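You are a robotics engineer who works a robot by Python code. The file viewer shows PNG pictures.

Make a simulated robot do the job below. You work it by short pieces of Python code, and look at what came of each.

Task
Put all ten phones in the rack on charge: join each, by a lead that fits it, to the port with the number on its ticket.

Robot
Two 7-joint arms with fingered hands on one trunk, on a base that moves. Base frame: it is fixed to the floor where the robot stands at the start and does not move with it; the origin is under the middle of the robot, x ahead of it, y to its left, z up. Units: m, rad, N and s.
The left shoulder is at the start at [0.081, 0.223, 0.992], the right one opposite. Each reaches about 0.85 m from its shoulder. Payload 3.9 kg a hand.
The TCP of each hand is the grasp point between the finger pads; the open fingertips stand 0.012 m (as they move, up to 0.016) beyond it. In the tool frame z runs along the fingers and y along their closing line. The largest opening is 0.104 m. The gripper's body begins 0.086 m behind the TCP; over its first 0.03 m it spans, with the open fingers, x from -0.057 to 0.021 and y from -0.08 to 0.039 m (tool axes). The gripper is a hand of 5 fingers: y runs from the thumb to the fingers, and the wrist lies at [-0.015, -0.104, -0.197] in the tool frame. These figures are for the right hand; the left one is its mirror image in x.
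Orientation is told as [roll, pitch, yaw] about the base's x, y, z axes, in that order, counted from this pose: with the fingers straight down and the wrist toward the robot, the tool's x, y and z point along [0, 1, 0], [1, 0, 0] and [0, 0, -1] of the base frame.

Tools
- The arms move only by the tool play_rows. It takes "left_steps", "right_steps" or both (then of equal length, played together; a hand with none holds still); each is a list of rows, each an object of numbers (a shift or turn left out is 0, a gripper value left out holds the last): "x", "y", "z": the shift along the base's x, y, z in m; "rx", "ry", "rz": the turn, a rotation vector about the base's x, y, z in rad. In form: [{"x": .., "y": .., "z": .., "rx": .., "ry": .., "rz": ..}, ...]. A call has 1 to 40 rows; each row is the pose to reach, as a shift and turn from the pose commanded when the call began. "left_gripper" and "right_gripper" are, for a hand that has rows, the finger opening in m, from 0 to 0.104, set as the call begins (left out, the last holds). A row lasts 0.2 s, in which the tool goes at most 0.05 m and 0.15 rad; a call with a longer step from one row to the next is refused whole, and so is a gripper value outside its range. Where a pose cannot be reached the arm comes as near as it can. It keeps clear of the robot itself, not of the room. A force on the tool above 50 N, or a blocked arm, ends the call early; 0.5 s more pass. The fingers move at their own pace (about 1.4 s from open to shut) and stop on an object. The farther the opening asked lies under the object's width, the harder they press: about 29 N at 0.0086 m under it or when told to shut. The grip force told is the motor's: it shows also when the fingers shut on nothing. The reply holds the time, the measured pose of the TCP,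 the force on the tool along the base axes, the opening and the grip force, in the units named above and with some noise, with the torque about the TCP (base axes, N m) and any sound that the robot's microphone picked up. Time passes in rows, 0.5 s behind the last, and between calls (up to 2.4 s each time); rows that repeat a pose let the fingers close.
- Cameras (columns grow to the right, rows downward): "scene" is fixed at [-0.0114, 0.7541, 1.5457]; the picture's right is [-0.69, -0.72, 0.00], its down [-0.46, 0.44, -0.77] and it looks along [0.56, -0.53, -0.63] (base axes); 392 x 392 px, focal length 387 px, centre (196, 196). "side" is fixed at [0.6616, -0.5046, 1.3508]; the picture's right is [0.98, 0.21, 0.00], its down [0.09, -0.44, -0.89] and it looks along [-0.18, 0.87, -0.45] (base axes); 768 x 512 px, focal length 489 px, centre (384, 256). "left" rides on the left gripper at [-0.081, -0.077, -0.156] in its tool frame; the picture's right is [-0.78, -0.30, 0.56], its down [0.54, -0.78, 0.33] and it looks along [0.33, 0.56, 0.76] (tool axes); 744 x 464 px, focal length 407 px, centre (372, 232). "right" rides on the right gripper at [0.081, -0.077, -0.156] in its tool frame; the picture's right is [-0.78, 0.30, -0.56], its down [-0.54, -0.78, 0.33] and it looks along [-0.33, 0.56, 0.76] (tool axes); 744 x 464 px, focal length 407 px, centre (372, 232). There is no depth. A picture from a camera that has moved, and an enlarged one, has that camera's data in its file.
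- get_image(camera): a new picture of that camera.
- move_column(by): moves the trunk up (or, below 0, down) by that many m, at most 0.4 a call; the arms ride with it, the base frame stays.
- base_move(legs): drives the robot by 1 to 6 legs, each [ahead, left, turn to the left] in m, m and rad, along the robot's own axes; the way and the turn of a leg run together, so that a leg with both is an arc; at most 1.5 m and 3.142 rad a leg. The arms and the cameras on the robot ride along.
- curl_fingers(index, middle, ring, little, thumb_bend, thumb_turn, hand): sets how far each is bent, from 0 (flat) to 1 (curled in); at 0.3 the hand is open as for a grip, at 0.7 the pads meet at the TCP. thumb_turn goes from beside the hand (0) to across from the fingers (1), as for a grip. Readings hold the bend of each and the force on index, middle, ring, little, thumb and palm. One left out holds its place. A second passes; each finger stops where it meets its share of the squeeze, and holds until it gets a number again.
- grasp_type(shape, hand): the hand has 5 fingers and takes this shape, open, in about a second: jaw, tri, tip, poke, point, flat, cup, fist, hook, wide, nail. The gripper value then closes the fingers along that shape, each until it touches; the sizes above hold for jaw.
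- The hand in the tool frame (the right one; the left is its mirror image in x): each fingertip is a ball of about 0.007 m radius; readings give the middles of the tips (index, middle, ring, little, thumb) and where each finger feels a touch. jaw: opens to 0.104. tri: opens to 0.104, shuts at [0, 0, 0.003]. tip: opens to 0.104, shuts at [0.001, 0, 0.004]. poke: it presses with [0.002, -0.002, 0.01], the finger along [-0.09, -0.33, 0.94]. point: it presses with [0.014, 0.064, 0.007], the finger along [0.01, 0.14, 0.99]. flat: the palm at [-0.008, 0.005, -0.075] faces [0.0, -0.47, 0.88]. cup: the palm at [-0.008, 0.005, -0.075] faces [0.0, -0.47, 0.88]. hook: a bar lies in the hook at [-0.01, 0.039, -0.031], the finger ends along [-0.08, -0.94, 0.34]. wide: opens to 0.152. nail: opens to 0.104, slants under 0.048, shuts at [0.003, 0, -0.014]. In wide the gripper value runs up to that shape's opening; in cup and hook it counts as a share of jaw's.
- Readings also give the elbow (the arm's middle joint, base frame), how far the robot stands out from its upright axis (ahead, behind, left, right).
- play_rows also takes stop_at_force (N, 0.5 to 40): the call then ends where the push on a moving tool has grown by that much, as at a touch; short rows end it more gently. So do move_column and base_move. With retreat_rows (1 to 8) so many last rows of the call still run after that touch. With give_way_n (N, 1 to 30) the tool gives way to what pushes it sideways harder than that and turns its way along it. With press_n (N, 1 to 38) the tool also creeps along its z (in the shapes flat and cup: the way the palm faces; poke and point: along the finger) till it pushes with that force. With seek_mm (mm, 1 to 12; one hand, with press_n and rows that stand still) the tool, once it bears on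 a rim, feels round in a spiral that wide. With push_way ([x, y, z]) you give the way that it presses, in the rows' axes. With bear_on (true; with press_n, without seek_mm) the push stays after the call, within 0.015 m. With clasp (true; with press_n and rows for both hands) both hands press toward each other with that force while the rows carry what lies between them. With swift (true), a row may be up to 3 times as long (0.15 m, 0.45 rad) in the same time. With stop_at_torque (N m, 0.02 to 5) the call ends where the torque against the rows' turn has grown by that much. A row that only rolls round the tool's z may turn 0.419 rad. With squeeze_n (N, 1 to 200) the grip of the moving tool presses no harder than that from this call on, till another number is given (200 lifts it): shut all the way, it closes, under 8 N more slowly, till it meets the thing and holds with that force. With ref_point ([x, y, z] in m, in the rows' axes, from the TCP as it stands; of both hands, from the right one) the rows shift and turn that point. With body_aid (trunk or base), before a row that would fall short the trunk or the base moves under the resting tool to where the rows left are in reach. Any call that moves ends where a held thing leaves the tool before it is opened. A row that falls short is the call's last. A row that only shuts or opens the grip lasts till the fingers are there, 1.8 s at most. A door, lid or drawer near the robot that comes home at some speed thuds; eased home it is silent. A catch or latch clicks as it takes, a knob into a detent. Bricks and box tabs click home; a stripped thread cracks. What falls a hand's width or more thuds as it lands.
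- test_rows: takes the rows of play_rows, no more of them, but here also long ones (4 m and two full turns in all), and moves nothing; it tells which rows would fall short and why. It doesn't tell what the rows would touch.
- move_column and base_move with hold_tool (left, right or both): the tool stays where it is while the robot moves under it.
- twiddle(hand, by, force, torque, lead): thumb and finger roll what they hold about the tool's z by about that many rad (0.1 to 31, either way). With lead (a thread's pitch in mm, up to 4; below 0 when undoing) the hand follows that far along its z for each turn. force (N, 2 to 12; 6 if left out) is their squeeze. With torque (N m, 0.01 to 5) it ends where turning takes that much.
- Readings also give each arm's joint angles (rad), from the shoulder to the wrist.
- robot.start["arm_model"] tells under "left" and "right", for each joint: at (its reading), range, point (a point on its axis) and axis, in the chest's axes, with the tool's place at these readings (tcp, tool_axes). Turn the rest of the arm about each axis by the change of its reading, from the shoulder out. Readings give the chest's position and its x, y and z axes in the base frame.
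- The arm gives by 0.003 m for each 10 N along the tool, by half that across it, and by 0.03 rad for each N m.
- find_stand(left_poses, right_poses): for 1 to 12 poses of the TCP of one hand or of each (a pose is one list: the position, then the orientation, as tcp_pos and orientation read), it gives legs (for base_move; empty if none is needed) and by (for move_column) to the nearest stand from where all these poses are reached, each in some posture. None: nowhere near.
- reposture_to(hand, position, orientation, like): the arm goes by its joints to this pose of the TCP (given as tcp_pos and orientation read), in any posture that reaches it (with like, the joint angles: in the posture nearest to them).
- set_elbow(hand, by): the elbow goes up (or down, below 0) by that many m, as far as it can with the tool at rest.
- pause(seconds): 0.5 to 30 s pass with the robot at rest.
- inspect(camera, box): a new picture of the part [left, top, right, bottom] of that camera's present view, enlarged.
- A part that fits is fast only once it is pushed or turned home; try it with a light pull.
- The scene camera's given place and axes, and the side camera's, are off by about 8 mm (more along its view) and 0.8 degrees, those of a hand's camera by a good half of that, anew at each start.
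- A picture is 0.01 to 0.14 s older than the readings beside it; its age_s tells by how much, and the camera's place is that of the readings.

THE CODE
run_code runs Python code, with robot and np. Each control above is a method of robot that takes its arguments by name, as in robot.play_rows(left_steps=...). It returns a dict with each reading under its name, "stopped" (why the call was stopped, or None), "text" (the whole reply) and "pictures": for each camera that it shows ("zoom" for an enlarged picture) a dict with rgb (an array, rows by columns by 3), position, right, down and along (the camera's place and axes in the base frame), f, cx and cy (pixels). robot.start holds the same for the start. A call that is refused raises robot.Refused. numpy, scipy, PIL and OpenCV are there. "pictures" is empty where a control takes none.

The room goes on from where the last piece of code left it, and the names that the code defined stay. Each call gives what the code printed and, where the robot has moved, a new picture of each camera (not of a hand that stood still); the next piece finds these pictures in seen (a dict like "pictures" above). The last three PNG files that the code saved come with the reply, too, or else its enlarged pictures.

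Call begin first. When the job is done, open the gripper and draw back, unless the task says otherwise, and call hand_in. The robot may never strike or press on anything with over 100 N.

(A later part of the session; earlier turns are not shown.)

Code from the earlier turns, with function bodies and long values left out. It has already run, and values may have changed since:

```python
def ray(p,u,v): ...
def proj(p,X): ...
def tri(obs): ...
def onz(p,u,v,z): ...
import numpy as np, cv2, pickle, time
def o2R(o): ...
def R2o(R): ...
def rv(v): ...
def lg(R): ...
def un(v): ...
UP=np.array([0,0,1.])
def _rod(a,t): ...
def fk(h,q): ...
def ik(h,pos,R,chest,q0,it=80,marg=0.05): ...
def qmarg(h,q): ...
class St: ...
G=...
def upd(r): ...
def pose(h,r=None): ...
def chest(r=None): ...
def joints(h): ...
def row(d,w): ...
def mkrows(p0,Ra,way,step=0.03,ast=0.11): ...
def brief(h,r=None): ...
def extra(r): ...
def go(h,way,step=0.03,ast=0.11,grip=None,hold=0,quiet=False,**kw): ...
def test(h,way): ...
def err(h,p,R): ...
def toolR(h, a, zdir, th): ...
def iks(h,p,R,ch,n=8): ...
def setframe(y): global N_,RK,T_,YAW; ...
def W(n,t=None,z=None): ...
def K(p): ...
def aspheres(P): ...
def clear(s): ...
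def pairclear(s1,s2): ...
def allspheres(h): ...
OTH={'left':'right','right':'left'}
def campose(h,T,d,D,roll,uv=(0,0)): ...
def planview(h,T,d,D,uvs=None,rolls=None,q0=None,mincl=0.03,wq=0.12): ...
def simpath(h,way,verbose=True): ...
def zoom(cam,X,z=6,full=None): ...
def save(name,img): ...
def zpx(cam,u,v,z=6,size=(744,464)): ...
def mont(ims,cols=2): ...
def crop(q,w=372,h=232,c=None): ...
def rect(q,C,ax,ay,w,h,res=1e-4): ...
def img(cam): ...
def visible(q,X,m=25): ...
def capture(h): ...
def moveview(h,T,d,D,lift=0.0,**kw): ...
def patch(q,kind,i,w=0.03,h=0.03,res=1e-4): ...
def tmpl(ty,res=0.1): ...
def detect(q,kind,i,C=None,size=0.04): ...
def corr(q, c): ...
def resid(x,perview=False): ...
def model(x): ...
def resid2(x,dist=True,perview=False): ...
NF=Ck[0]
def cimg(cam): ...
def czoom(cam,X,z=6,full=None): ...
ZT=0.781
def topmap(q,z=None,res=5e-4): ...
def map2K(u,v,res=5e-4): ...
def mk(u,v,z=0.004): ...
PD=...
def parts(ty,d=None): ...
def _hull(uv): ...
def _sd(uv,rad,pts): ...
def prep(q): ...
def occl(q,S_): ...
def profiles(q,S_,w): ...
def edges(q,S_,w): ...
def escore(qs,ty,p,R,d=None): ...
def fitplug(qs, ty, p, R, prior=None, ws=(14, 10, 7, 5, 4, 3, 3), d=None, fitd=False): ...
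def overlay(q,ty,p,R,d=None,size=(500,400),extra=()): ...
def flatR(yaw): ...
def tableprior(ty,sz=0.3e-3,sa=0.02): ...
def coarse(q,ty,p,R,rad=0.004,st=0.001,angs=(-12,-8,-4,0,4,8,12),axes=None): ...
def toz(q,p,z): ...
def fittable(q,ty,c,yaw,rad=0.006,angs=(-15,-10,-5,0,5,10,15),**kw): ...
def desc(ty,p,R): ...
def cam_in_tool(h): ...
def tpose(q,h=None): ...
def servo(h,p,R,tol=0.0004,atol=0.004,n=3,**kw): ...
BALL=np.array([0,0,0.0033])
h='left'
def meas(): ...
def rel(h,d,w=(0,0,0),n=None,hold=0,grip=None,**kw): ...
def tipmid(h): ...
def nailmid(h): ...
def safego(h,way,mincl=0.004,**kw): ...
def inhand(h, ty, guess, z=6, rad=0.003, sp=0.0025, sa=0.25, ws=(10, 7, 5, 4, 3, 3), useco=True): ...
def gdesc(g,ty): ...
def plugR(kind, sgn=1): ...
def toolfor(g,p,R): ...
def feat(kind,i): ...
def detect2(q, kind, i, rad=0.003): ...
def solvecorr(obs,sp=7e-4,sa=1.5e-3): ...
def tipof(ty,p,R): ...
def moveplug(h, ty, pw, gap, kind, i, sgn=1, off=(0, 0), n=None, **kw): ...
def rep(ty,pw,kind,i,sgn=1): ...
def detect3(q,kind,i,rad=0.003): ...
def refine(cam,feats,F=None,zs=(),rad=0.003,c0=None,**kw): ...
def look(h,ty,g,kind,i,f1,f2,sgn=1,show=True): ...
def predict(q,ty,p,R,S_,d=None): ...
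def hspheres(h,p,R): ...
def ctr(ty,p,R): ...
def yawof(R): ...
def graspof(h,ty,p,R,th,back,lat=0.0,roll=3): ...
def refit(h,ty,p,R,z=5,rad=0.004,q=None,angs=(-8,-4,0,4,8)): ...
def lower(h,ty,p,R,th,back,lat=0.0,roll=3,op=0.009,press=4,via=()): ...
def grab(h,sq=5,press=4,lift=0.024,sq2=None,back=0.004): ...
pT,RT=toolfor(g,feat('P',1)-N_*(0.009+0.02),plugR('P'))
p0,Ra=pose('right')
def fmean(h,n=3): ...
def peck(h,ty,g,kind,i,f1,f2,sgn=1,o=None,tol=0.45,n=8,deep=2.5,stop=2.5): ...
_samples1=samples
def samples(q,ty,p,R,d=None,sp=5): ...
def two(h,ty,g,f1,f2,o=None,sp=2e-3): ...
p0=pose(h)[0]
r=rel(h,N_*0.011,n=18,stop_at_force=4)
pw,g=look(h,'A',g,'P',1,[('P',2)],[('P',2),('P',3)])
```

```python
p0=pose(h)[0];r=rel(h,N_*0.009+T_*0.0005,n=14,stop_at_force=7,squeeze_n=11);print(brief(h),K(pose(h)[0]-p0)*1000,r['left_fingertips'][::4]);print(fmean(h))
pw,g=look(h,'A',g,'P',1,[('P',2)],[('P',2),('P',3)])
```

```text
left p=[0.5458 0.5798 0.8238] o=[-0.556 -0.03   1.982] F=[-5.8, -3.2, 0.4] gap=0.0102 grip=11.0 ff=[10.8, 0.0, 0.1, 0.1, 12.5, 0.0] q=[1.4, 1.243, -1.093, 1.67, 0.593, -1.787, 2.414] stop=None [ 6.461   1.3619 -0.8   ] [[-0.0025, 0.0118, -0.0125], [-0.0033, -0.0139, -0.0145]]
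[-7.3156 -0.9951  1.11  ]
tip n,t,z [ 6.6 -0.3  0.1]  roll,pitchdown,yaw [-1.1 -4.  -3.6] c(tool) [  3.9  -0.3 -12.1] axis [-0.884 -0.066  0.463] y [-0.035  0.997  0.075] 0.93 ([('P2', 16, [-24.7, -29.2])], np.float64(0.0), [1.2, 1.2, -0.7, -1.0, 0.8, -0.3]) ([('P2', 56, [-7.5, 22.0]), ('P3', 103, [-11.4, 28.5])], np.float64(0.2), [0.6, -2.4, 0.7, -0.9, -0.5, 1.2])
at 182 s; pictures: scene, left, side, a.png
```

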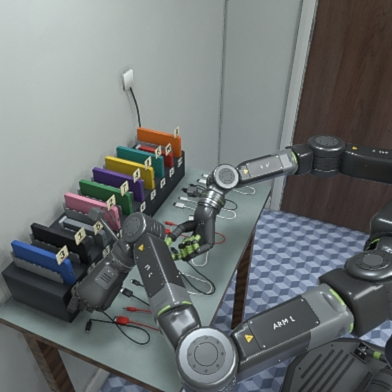

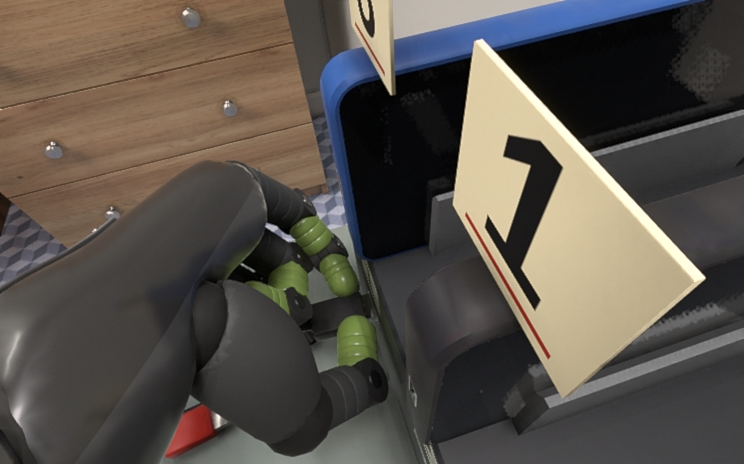

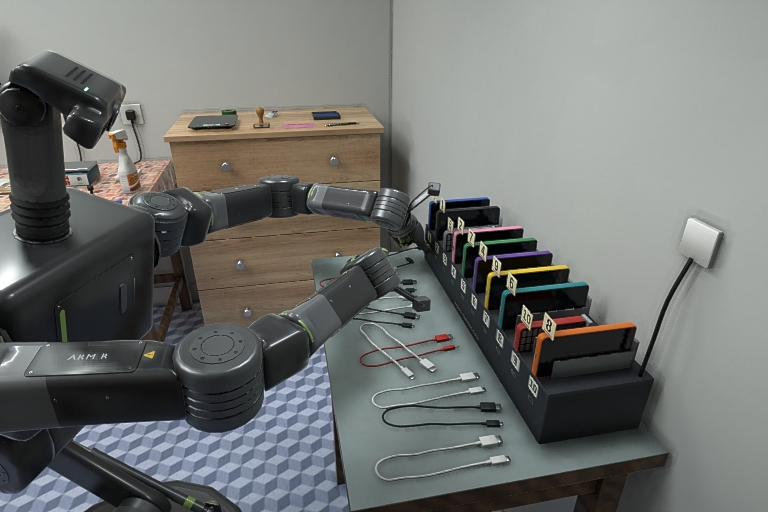

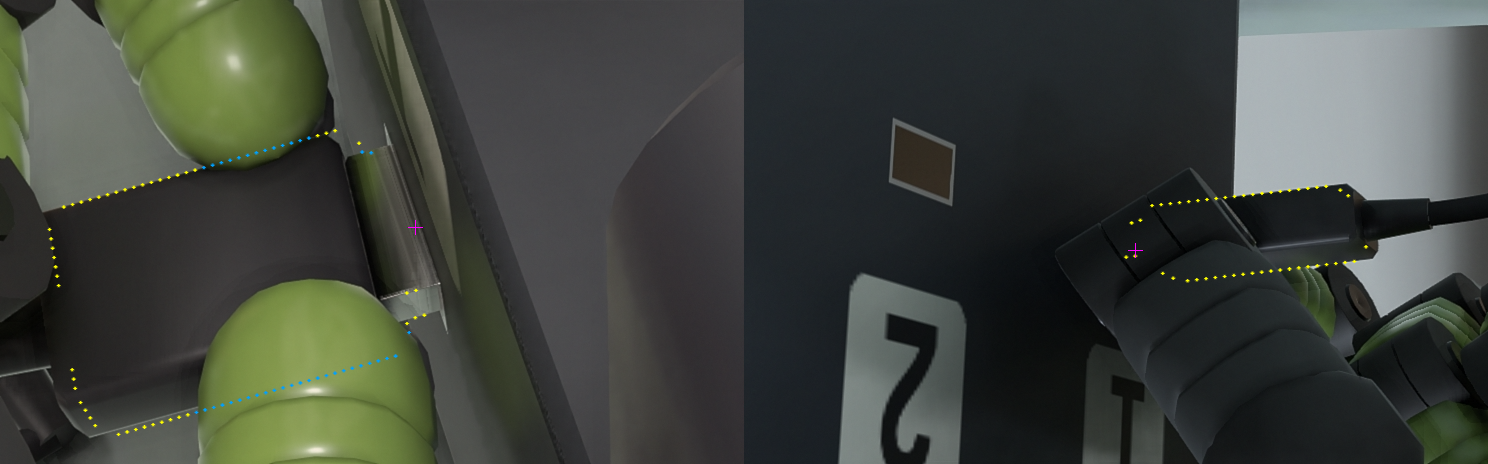

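```python
r=rel(h,-N_*0.002,n=2,hold=1);print(fmean(h))
r=rel(h,[0,0,0],n=1,hold=4,grip=0.026);print(brief(h))
r=rel(h,-N_*0.03+UP*0.004,n=6,hold=1);print(brief(h))
def seated(cams,ty,kind,i,feats,sgn=1,depth=None,rad=0.004):
    zs=[];Rd=plugR(kind,sgn);X=feat(kind,i);G.clip=X@N_
    for cam in cams:
        F=cimg(cam);z=czoom(cam,X-N_*0.012,full=F);c,inf=refine(cam,feats,F,[z],rad=0.007);zs.append(corr(z,c))
    L=PD[ty][3]*1e-3;best=None
    ds=np.arange(0.001,L+0.0006,0.0005) if depth is None else [depth]
    sc=[escore(zs,ty,X+N_*(d-L),Rd) for d in ds]
    for j in np.argsort(sc)[::-1][:3]:
        p=X+N_*(ds[j]-L);pr=lambda a,b:np.r_[K(a+b[:,0]*(L-ds[j])-X)[1:]/3e-4,lg(b@Rd.T)/0.08]
        o=fitplug(zs,ty,p,Rd,pr,ws=(8,6,4,3,3))
        if best is None or o[2]['score']>best[2]['score']:best=o
    pw=best[:2];print('seated?',rep(ty,pw,kind,i,sgn),'of',PD[ty][3],'inl %.2f'%best[2]['inl'])
    save('a.png',mont([overlay(z,ty,*pw,size=(744,464),extra=[X]) for z in zs]));return pw
pw=seated(['left','right'],'A','P',1,[('P',2),('P',3),('S',1),('S',2)])
```

```text
[-2.2038 -0.9258 -0.09  ]
left p=[0.5455 0.5796 0.8231] o=[-0.556 -0.03   1.982] F=[-0.33, -0.55, 0.11] gap=0.0269 grip=0.1 ff=[0.0, 0.0, 0.1, 0.0, 0.0, 0.0] q=[1.4, 1.244, -1.091, 1.677, 0.593, -1.791, 2.417] stop=None
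left p=[0.5174 0.5685 0.8286] o=[-0.558 -0.03   1.98 ] F=[0.3, -0.4, -1.5] gap=0.0269 grip=0.0 ff=[0.1, 0.0, 0.1, 0.0, 0.0, 0.1] q=[1.368, 1.314, -1.073, 1.812, 0.628, -1.836, 2.471] stop=None
seated? tip n,t,z [ 5.2 -0.1  0.1]  roll,pitchdown,yaw [-0.8 -3.1 -2.1] of 9 inl 0.72
at 187 s; pictures: scene, left, side, a.png
```

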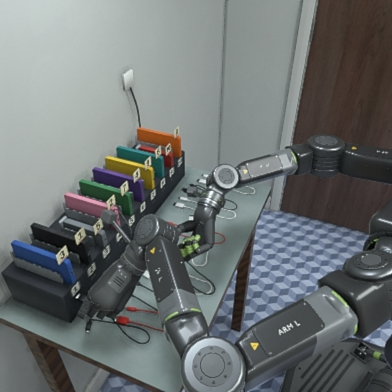

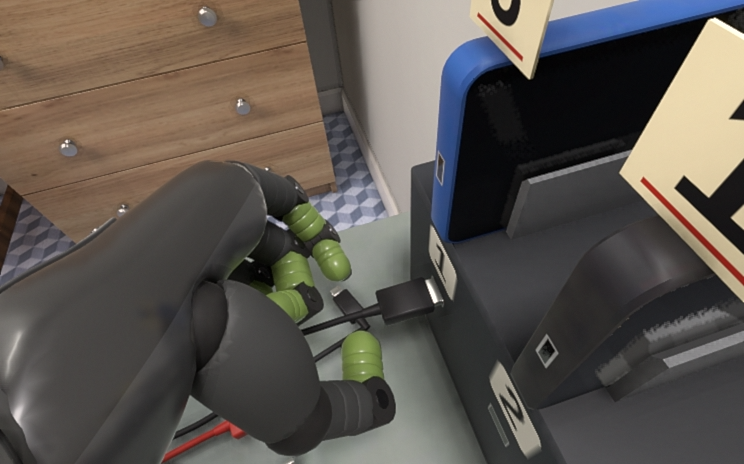

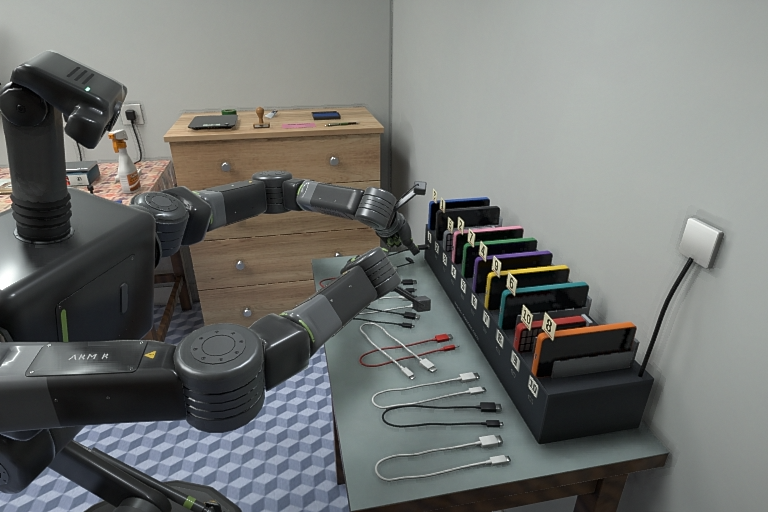

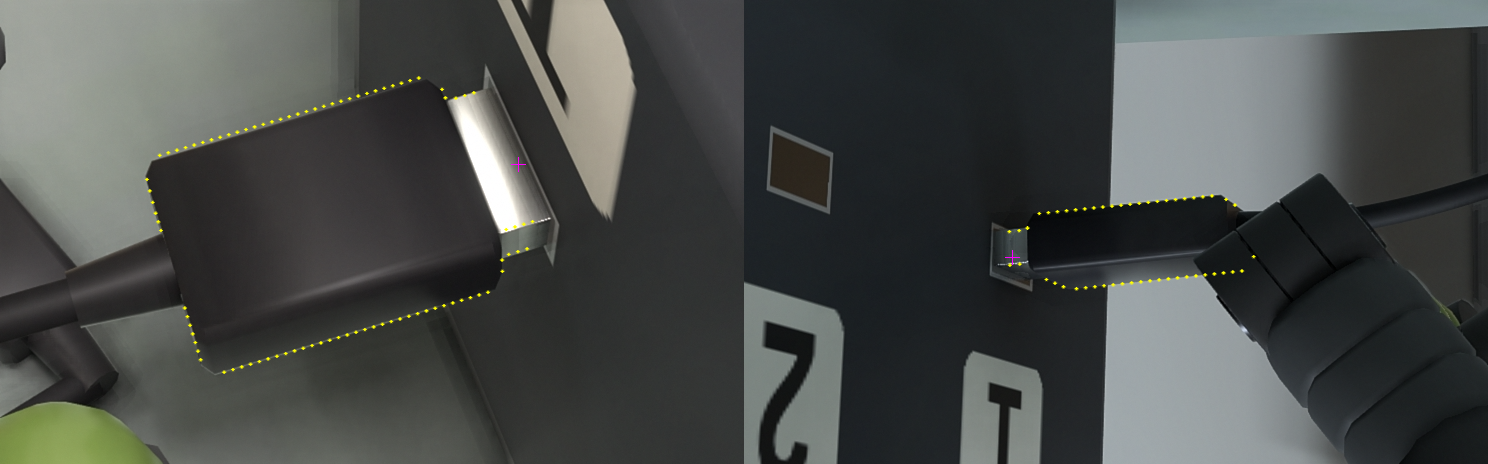

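```python
def behind(h,ty,pw,kind,i,zdir,th=25,gap=0.006,stand=0.010):
    rear=pw[0]-pw[1][:,0]*PD[ty][0]*1e-3;Rg=toolR(h,N_,zdir,th);cg=rear-N_*stand;pg=cg-Rg@(nailmid(h)+[0,-0.0008,0.0008])
    print('clear',clear(hspheres(h,pg+N_*0.008,Rg)).min())
    pt,Rt=tpose(cimg(h));rel(h,pg-N_*0.003-pt,lg(Rg@Rt.T),n=4,hold=1)
    F=cimg(h);c,inf=refine(h,[(kind,j) for j in (i-1,i+1,i+2,i-2) if 1<=j<=10],F,rad=0.005);pt,Rt=tpose(corr(F,c));print(np.round(K(pt-pg)*1000,1))
    r=rel(h,pg-pt,n=3,hold=5,grip=gap);print(brief(h),r[h+'_fingertips'][::4])
behind(h,'A',pw,'P',1,-UP)
a=czoom(h,feat('P',1)-N_*0.025)
p0=pose(h)[0];r=rel(h,N_*0.014,n=20,stop_at_force=10);print(brief(h),K(pose(h)[0]-p0)*1000,r['left_fingertips'][::4]);print(fmean(h))
b=czoom(h,feat('P',1)-N_*0.02);c=czoom('right',feat('P',1)-N_*0.02)
save('a.png',mont([a,b,c]))
```

```text
clear 0.014509260872695991
[-3.  -2.8 -0.2]
left p=[0.5193 0.569  0.8179] o=[-0.435  0.001  1.981] F=[0.1, -0.11, 0.02] gap=0.0063 grip=0.0 ff=[0.0, 0.0, 0.0, 0.0, 0.1, 0.1] q=[1.388, 1.276, -1.056, 1.714, 0.707, -1.861, 2.368] stop=None [[-0.0039, 0.0102, -0.0125], [-0.0026, -0.0107, -0.0154]]
  ! ["stopped in row 12 (left hand): the force on the tool changed by as much as was asked; the commanded pose now lies on the row's line, as far along as the tool got"]
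left p=[0.5211 0.5703 0.8169] o=[-0.435  0.001  1.979] F=[-5.6, -1.6, -0.3] gap=0.0075 grip=0.0 ff=[0.0, 0.0, 0.0, 0.1, 6.7, 0.0] q=[1.388, 1.269, -1.054, 1.698, 0.7, -1.855, 2.358] stop=stopped in row 12 (left hand): the force on the tool changed by as much as was asked; the commanded pose now lies on the row's line, as far along as the tool got [ 2.1668  0.4846 -1.    ] [[-0.002, 0.0105, -0.0143], [-0.0025, -0.0114, -0.0146]]
[-6.6731 -0.1827 -0.71  ]
at 194 s; pictures: scene, left, side, a.png
```

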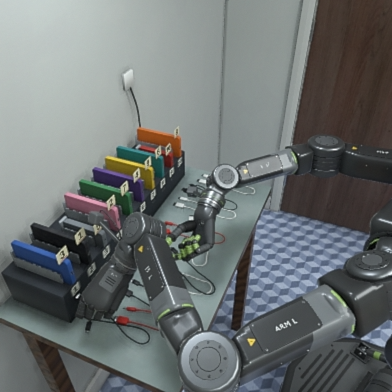

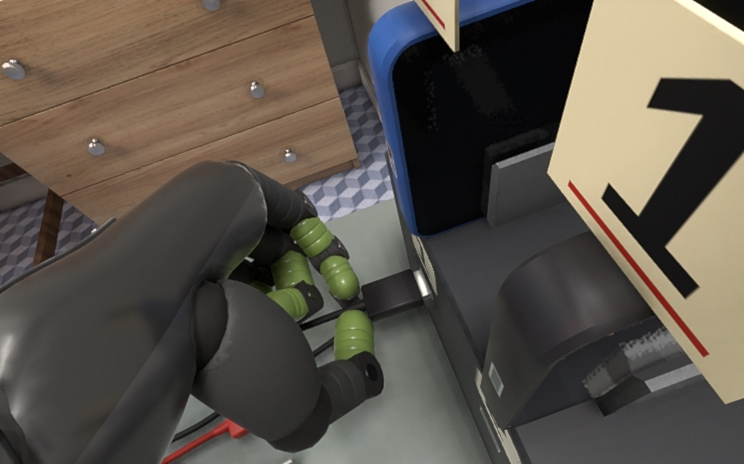

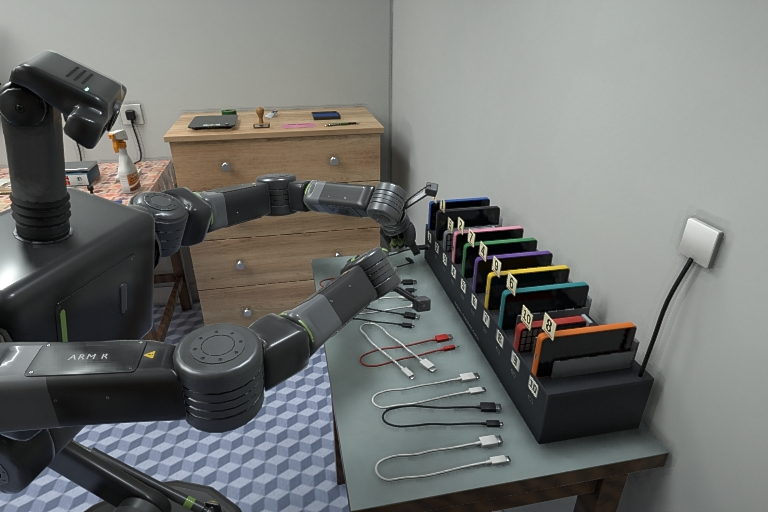

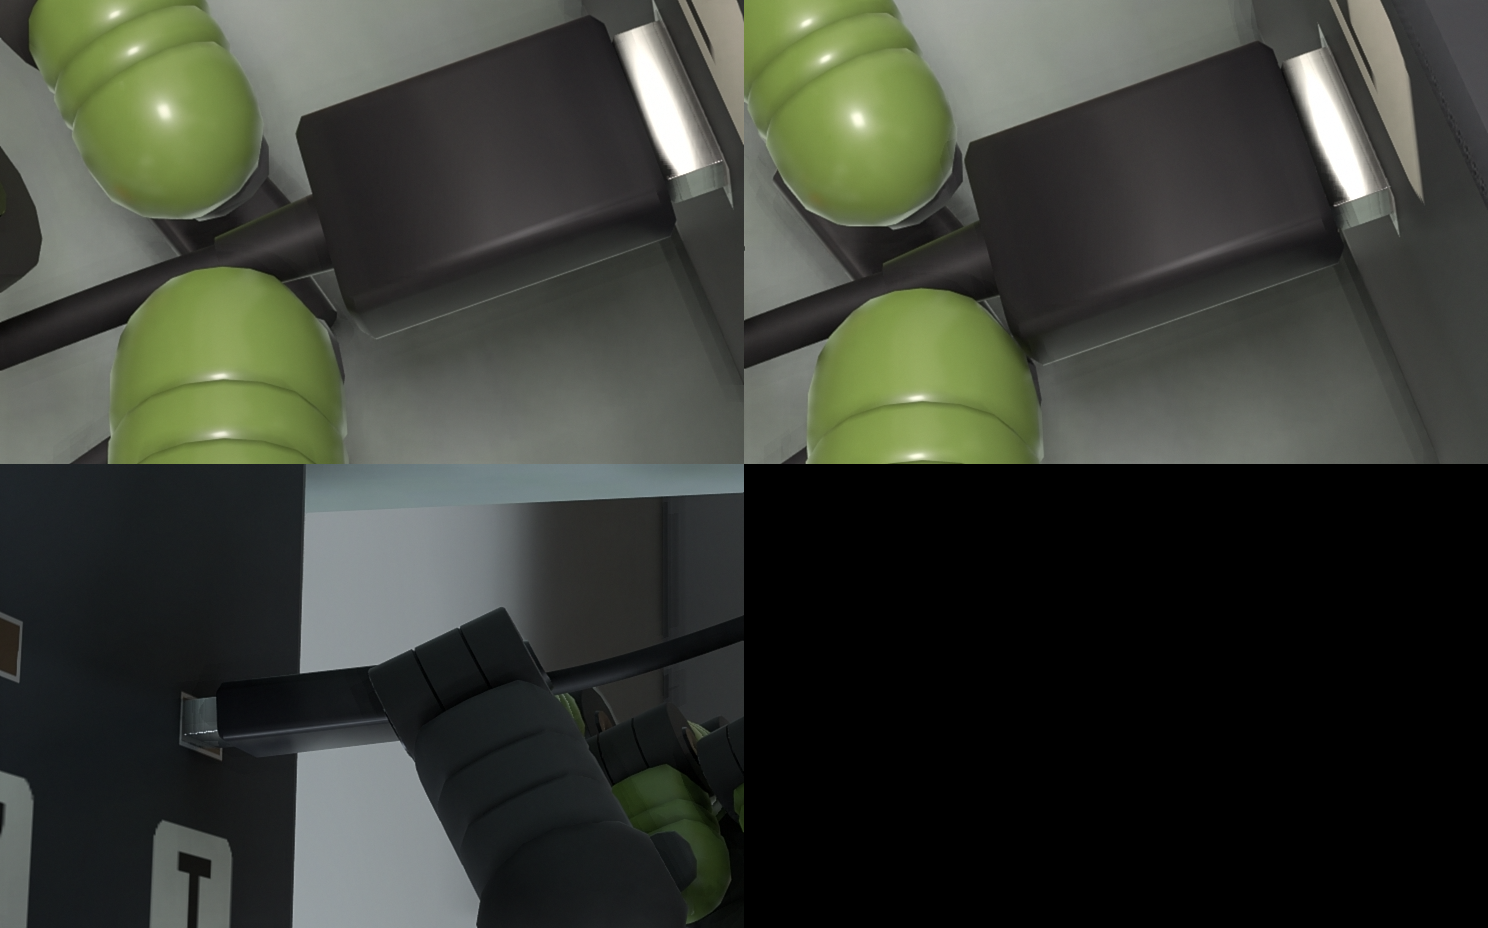

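```python
print(G.r.get('left_touch'),G.r['left_fingertips'][::4])
pt,Rt=tpose(cimg(h));tc=G.r['left_touch'][4];print('touch rel port',K(pt+Rt@np.array(tc)-feat('P',1))*1000)
r=rel(h,-N_*0.004,n=3);r=rel(h,-UP*0.001,n=2,hold=3,grip=0.004)
for k,F in enumerate((8,5,4)):
    p0=pose(h)[0];r=rel(h,N_*0.010,n=20,stop_at_force=F);print(K(pose(h)[0]-p0)*1000,r['left_fingertips'][::4],r['left_finger forces'],r.get('left_touch'));f=fmean(h);print(f)
b=czoom(h,feat('P',1)-N_*0.02);c=czoom('right',feat('P',1)-N_*0.02)
save('a.png',mont([b,c]))
```

```text
[None, None, None, None, [-0.0084, -0.0072, -0.0085]] [[-0.002, 0.0105, -0.0143], [-0.0025, -0.0114, -0.0146]]
touch rel port [-27.9886  -3.0899  -4.9669]
  ! ["stopped in row 14 (left hand): the force on the tool changed by as much as was asked; the commanded pose now lies on the row's line, as far along as the tool got"]
[2.7182 0.2479 0.6   ] [[-0.0041, 0.0101, -0.0131], [-0.0017, -0.0105, -0.015]] [0.3, 0.0, 0.0, 0.0, 5.9, 0.0] [[-0.0095, 0.0075, -0.0107], None, None, None, [-0.0084, -0.0088, -0.0119]]
[-5.6177 -0.6901 -1.    ]
  ! ["stopped in row 5 (left hand): the force on the tool changed by as much as was asked; the commanded pose now lies on the row's line, as far along as the tool got"]
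[ 0.6562 -0.4993  0.2   ] [[-0.0045, 0.0069, -0.0154], [-0.0018, -0.0075, -0.0168]] [4.4, 0.0, 0.0, 0.0, 4.5, 0.0] [[-0.0055, 0.0045, -0.0152], None, None, None, [-0.0063, -0.006, -0.0142]]
[-3.2406  0.1069  0.12  ]
  ! ["stopped in row 8 (left hand): the force on the tool changed by as much as was asked; the commanded pose now lies on the row's line, as far along as the tool got"]
[-0.4066  0.8275 -1.1   ] [[-0.0039, 0.0084, -0.0128], [-0.0012, -0.0088, -0.0145]] [2.0, 0.0, 0.0, 0.1, 3.0, 0.0] [[-0.0063, 0.0052, -0.0116], None, None, None, [-0.0077, -0.0069, -0.0127]]
[-3.657  -0.2802 -0.16  ]
at 206 s; pictures: scene, left, side, a.png
```

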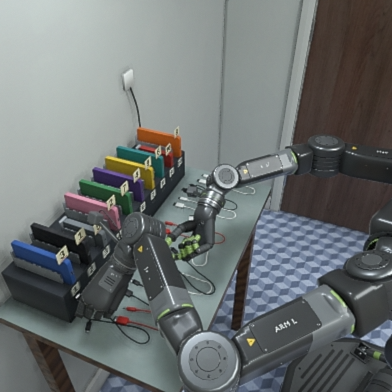

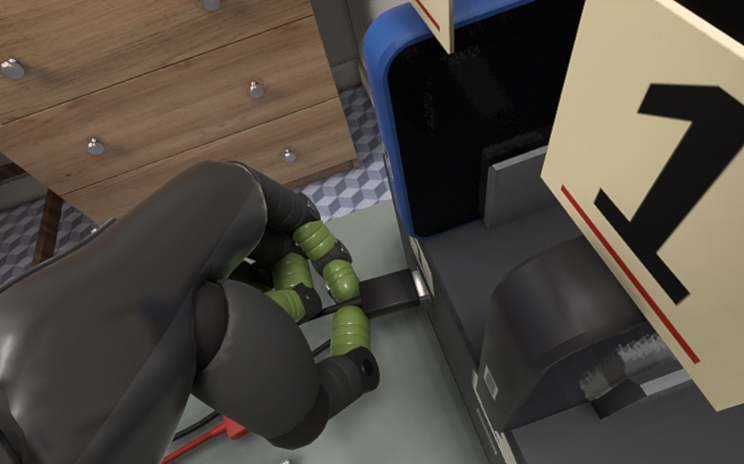

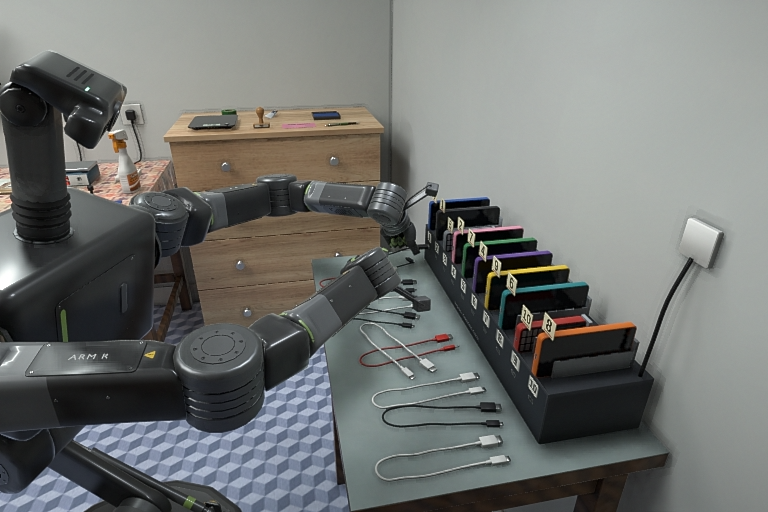

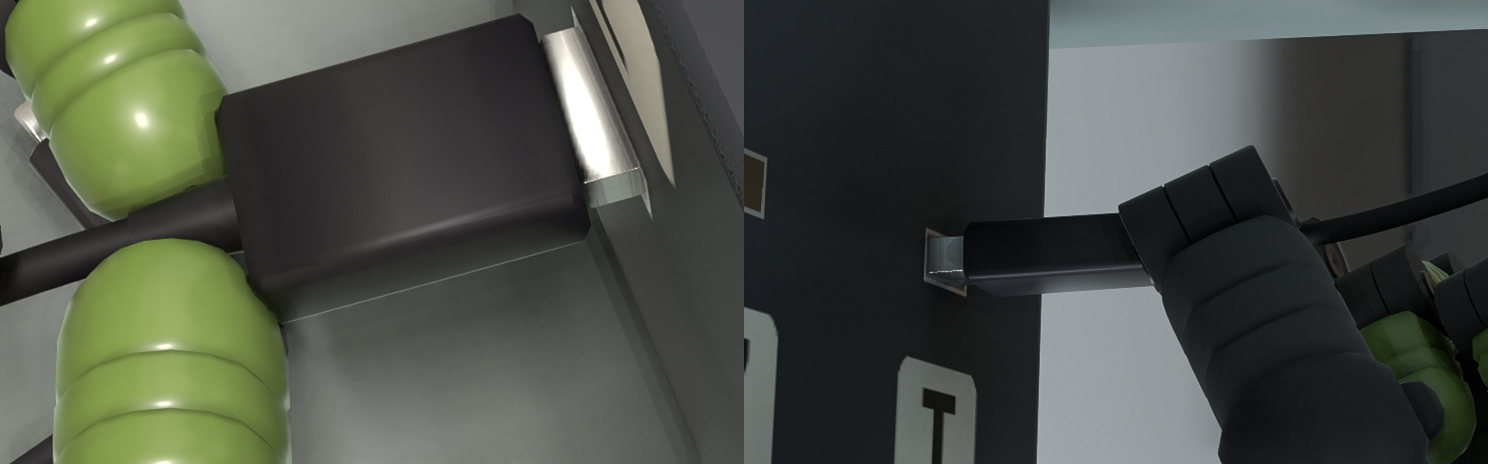

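```python
p0=pose(h)[0];r=rel(h,N_*0.012,n=20,stop_at_force=13);print(K(pose(h)[0]-p0)*1000,r['left_fingertips'][::4],r['left_finger forces'],r.get('left_touch'));f=fmean(h);print(f)
b=czoom(h,feat('P',1)-N_*0.02);c=czoom('right',feat('P',1)-N_*0.02)
save('a.png',mont([b,c]))
```

```text
! ["stopped in row 13 (left hand): the force on the tool changed by as much as was asked; the commanded pose now lies on the row's line, as far along as the tool got"]
[ 1.7988 -0.1192  0.5   ] [[-0.0039, 0.0084, -0.0128], [-0.0008, -0.0092, -0.016]] [3.8, 0.0, 0.0, 0.0, 4.5, 0.0] [[-0.0079, 0.007, -0.0125], None, None, None, [-0.0063, -0.008, -0.0125]]
[-6.6569  0.5395 -0.14  ]
at 210 s; pictures: scene, side, a.png
```

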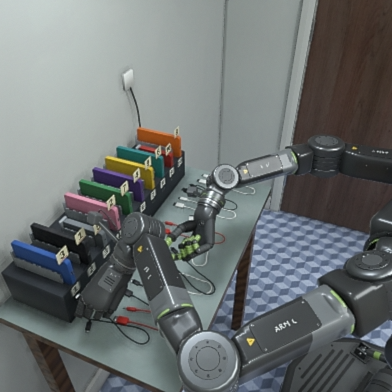

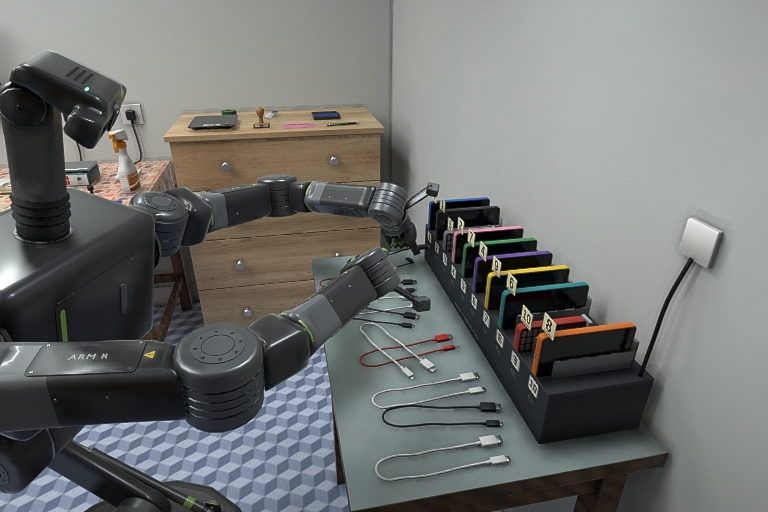

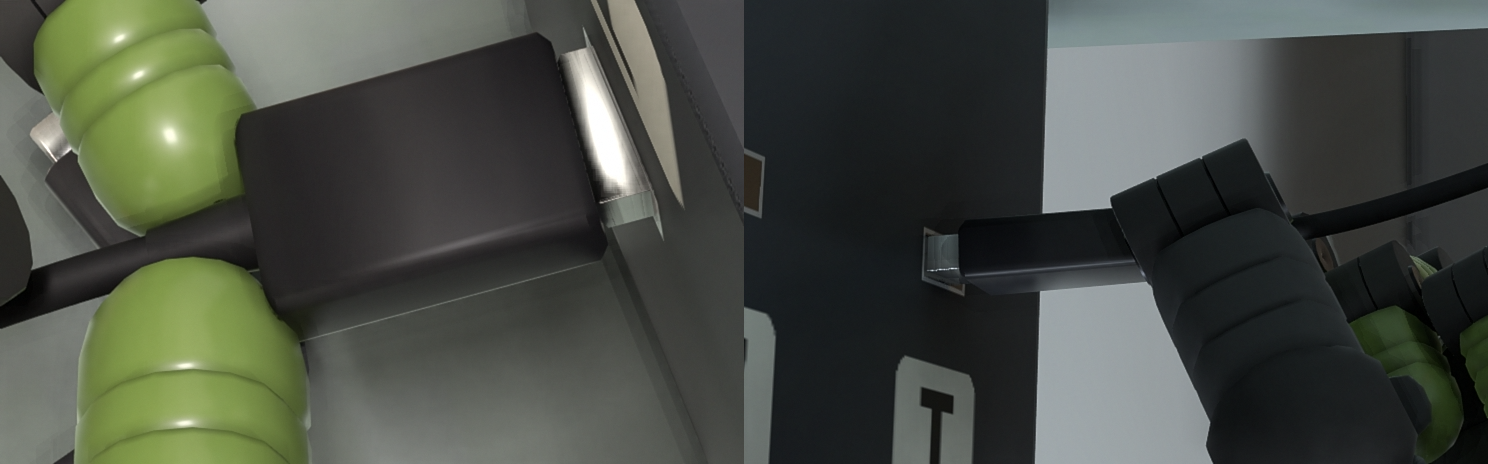

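```python
def seated(cams,ty,kind,i,feats,sgn=1,depth=None,rad=0.004,angs=(-8,-4,0,4,8)):
    zs=[];Rd=plugR(kind,sgn);X=feat(kind,i);G.clip=X@N_
    for cam in cams:
        F=cimg(cam);z=czoom(cam,X-N_*0.012,full=F);c,inf=refine(cam,feats,F,[z],rad=0.007);zs.append(corr(z,c))
    L=PD[ty][3]*1e-3;best=None;C=[]
    for d in (np.arange(0.001,L+0.0006,0.0007) if depth is None else [depth]):
        for a in angs:
            R=rv(Rd[:,2]*np.radians(a))@Rd;p=X+R[:,0]*(d-L);C.append((escore(zs,ty,p,R),d,p,R))
    for s,d,p,R in sorted(C,key=lambda c:-c[0])[:4]:
        pr=lambda a,b:np.r_[K(a+b[:,0]*(L-d)-X)[1:]/4e-4,lg(b@Rd.T)/0.1]
        o=fitplug(zs,ty,p,R,pr,ws=(10,7,5,4,3,3))
        if best is None or o[2]['score']>best[2]['score']:best=o
    pw=best[:2];print('seated?',rep(ty,pw,kind,i,sgn),'of',PD[ty][3],'inl %.2f'%best[2]['inl'])
    save('a.png',mont([overlay(z,ty,*pw,size=(744,464),extra=[X]) for z in zs]));return pw
pw=seated(['left','right'],'A','P',1,[('P',2),('P',3)])
```

```text
seated? tip n,t,z [ 5.7 -0.5  0.2]  roll,pitchdown,yaw [-1.4 -2.9 -7.5] of 9 inl 0.83
at 210 s; pictures: a.png
```

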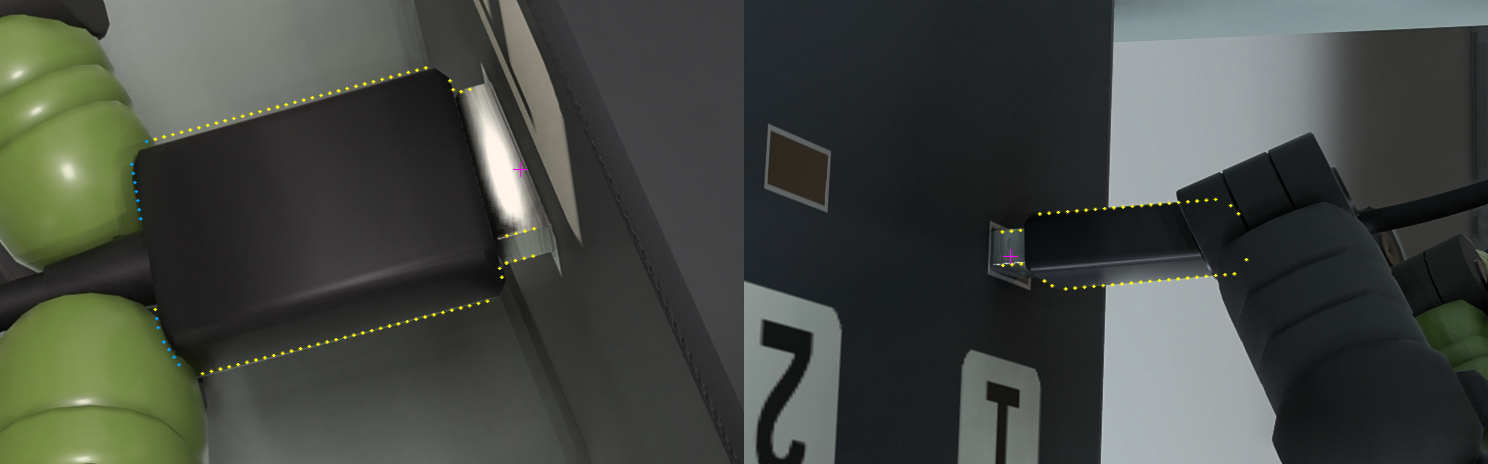

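```python
r=rel(h,W(-0.0015,-0.0035,0.0014),n=4,hold=1);print(fmean(h))
pw=seated(['left','right'],'A','P',1,[('P',2),('P',3)])
p0=pose(h)[0];r=rel(h,N_*0.012,n=20,stop_at_force=13);print(K(pose(h)[0]-p0)*1000,r['left_fingertips'][::4],r['left_finger forces'],r.get('left_touch'));f=fmean(h);print(f)
pw=seated(['left','right'],'A','P',1,[('P',2),('P',3)])
```

```text
[-6.3716  1.255  -0.08  ]
seated? tip n,t,z [ 6.  -0.4  0.1]  roll,pitchdown,yaw [-2.  -1.2 -2. ] of 9 inl 0.77
  ! ['heard: snap', "stopped in row 17 (left hand): the force on the tool changed by as much as was asked; the commanded pose now lies on the row's line, as far along as the tool got"]
[ 2.3107 -0.4478  0.4   ] [[-0.0041, 0.0093, -0.0129], [-0.0023, -0.0092, -0.0152]] [6.4, 0.1, 0.0, 0.0, 2.2, 0.1] [[-0.0084, 0.0076, -0.0113], None, None, None, [-0.0071, -0.0065, -0.0131]]
[-7.3251  0.9351 -0.15  ]
seated? tip n,t,z [9.5 0.  0. ]  roll,pitchdown,yaw [-2.  -0.2  0.8] of 9 inl 0.75
at 216 s; pictures: scene, left, side, a.png
```

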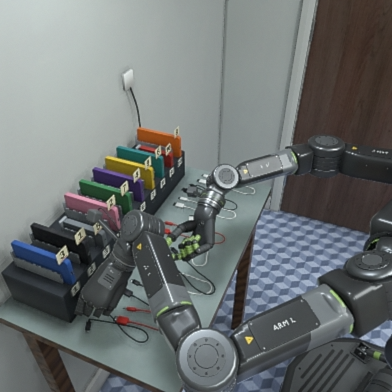

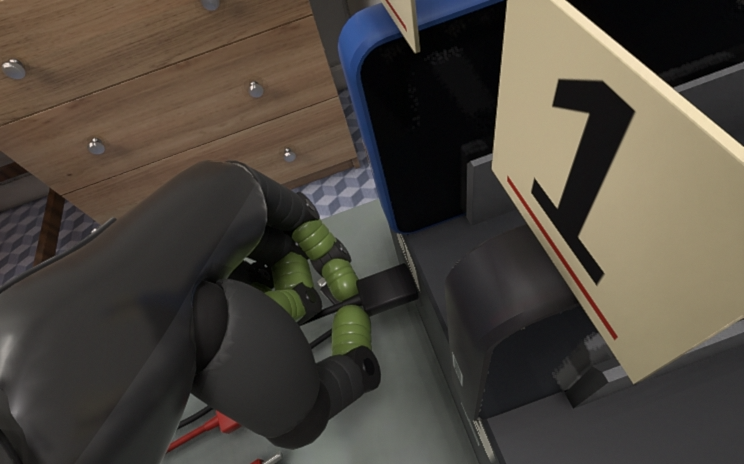

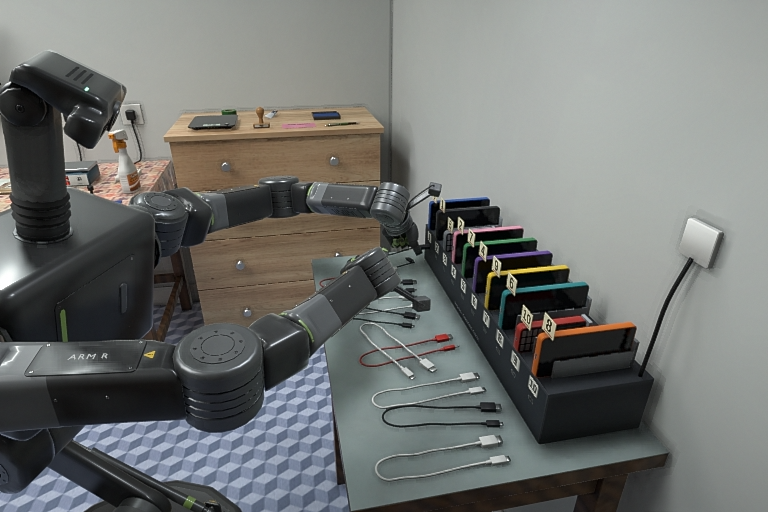

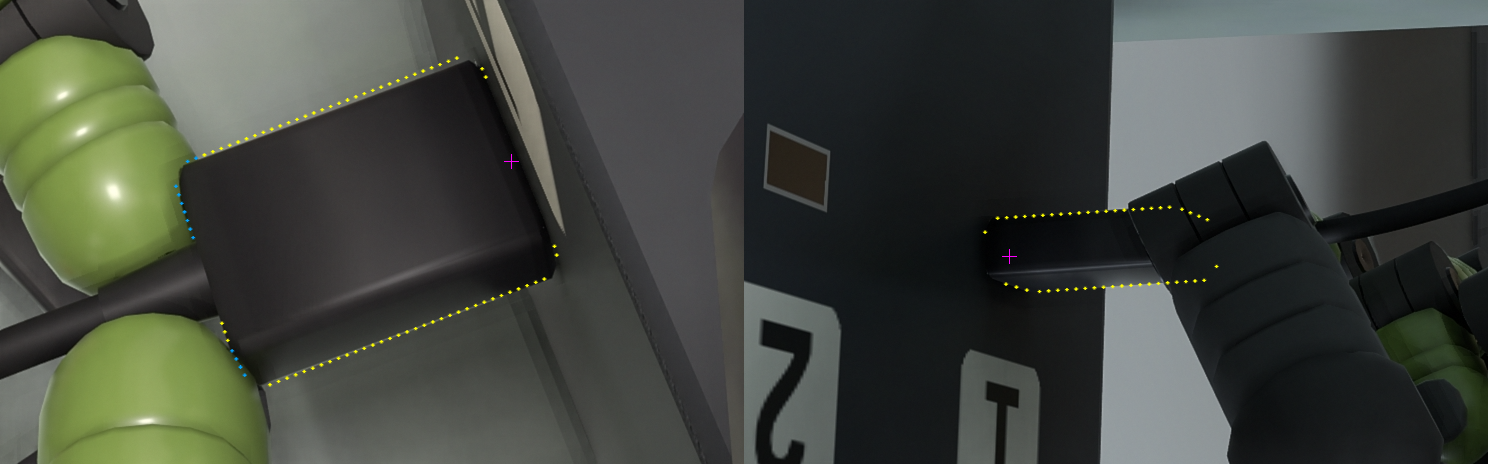

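```python
G.clip=None
rel(h,-N_*0.004,n=2);rel(h,[0,0,0],n=1,hold=3,grip=0.026);rel(h,W(-0.015,0,0.05),n=4)
p0,Ra=pose('right');r=safego('right',[(p0+W(-0.03,-0.08,0.12),Ra)])
moveview('left',W(0.62,0.28,ZT),W(0.3,-0.1,-1),0.38)
L=cimg('left');save('a.png',topmap(L)[:,:900])
z=czoom('side',W(0.64,0.32,0.8),z=4);save('b.png',z['rgb'])
```

```text
left view (-20, (180, 20)) [-1.8 -0.8  0.6] None
at 225 s; pictures: scene, right, left, side, a.png, b.png
```

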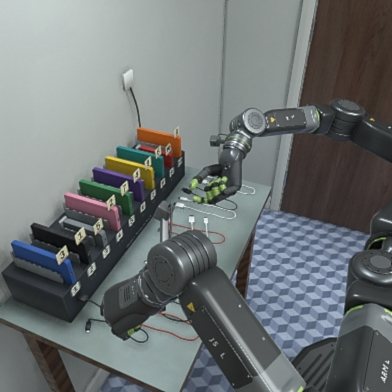

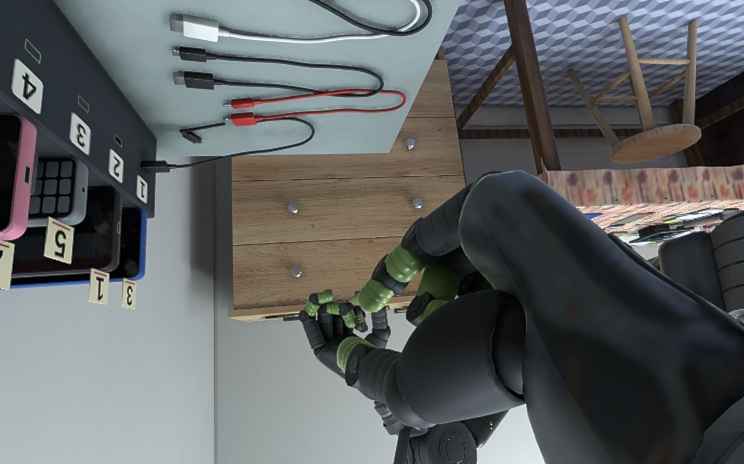

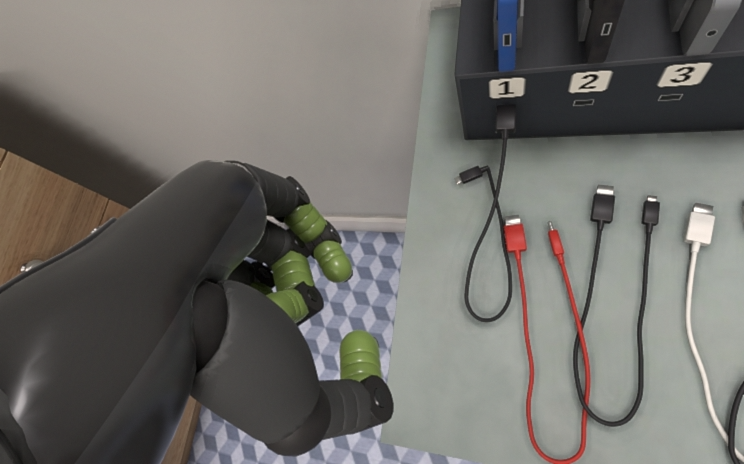

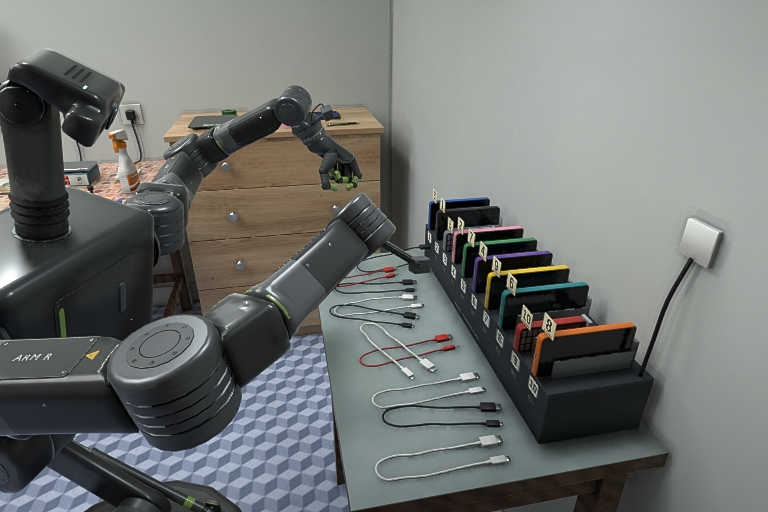

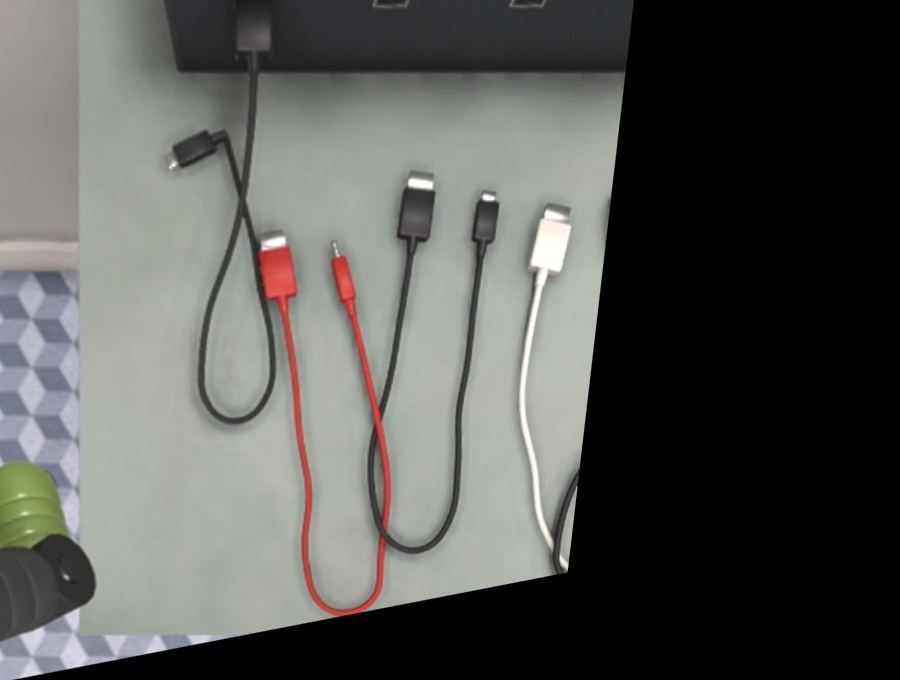

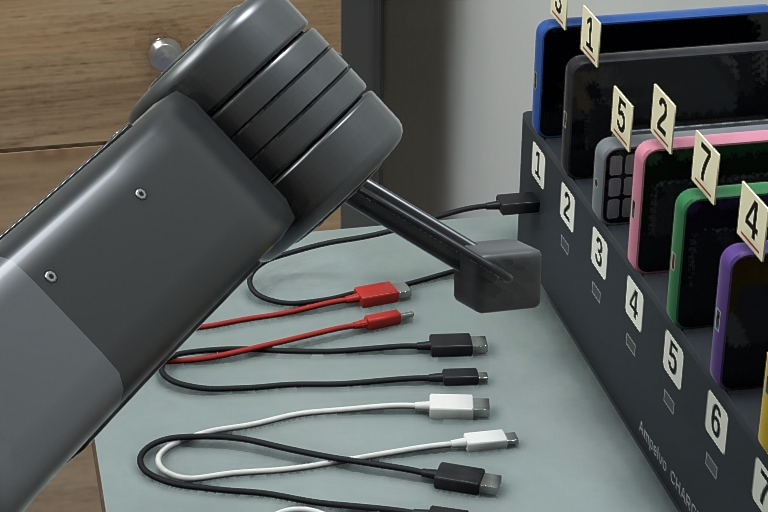

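```python
z=czoom('left',mk(193,150),full=L);pM,RM,inf=fittable(z,'M',mk(193,150),115);print(desc('M',pM,RM),inf['inl'])
upd(robot.grasp_type(shape='tip',hand=h))
cM=ctr('M',pM,RM);a=flatR(np.radians(yawof(RM)-90-8))[:,0]
Rg=toolR(h,a,-UP,27);top=cM.copy();top[2]=ZT+0.0065+0.0075;pg=top-Rg@BALL
print(np.round(clear(hspheres(h,pg,Rg))*1000))
r=safego(h,[(pg+W(-0.04,0.01,0.09),Rg),(pg+W(-0.01,0.005,0.025),Rg)],grip=0.002,hold=2);print(brief(h))
q=cimg(h);z=czoom(h,cM,z=3,full=q);save('a.png',overlay(z,'M',pM,RM,size=(744,464)))
```

```text
centre [0.6958 0.3479 0.7842] yaw 115.7 pitch 0.1 roll 0.1 0.6268656716417911
[23. 24. 32. 31. 30. 26. 26. 50. 54. 35. 54. 55.  1. 47. 69.]
left p=[0.4929 0.5939 0.8224] o=[-0.469  0.002  2.286] F=[0.02, 0.01, 0.36] gap=0.0656 grip=0.1 ff=[0.1, 0.0, 0.0, 0.0, 0.0, 0.0] q=[2.091, 1.258, -1.957, 1.627, 0.967, -1.834, 2.74] stop=None
at 231 s; pictures: scene, left, side, a.png
```

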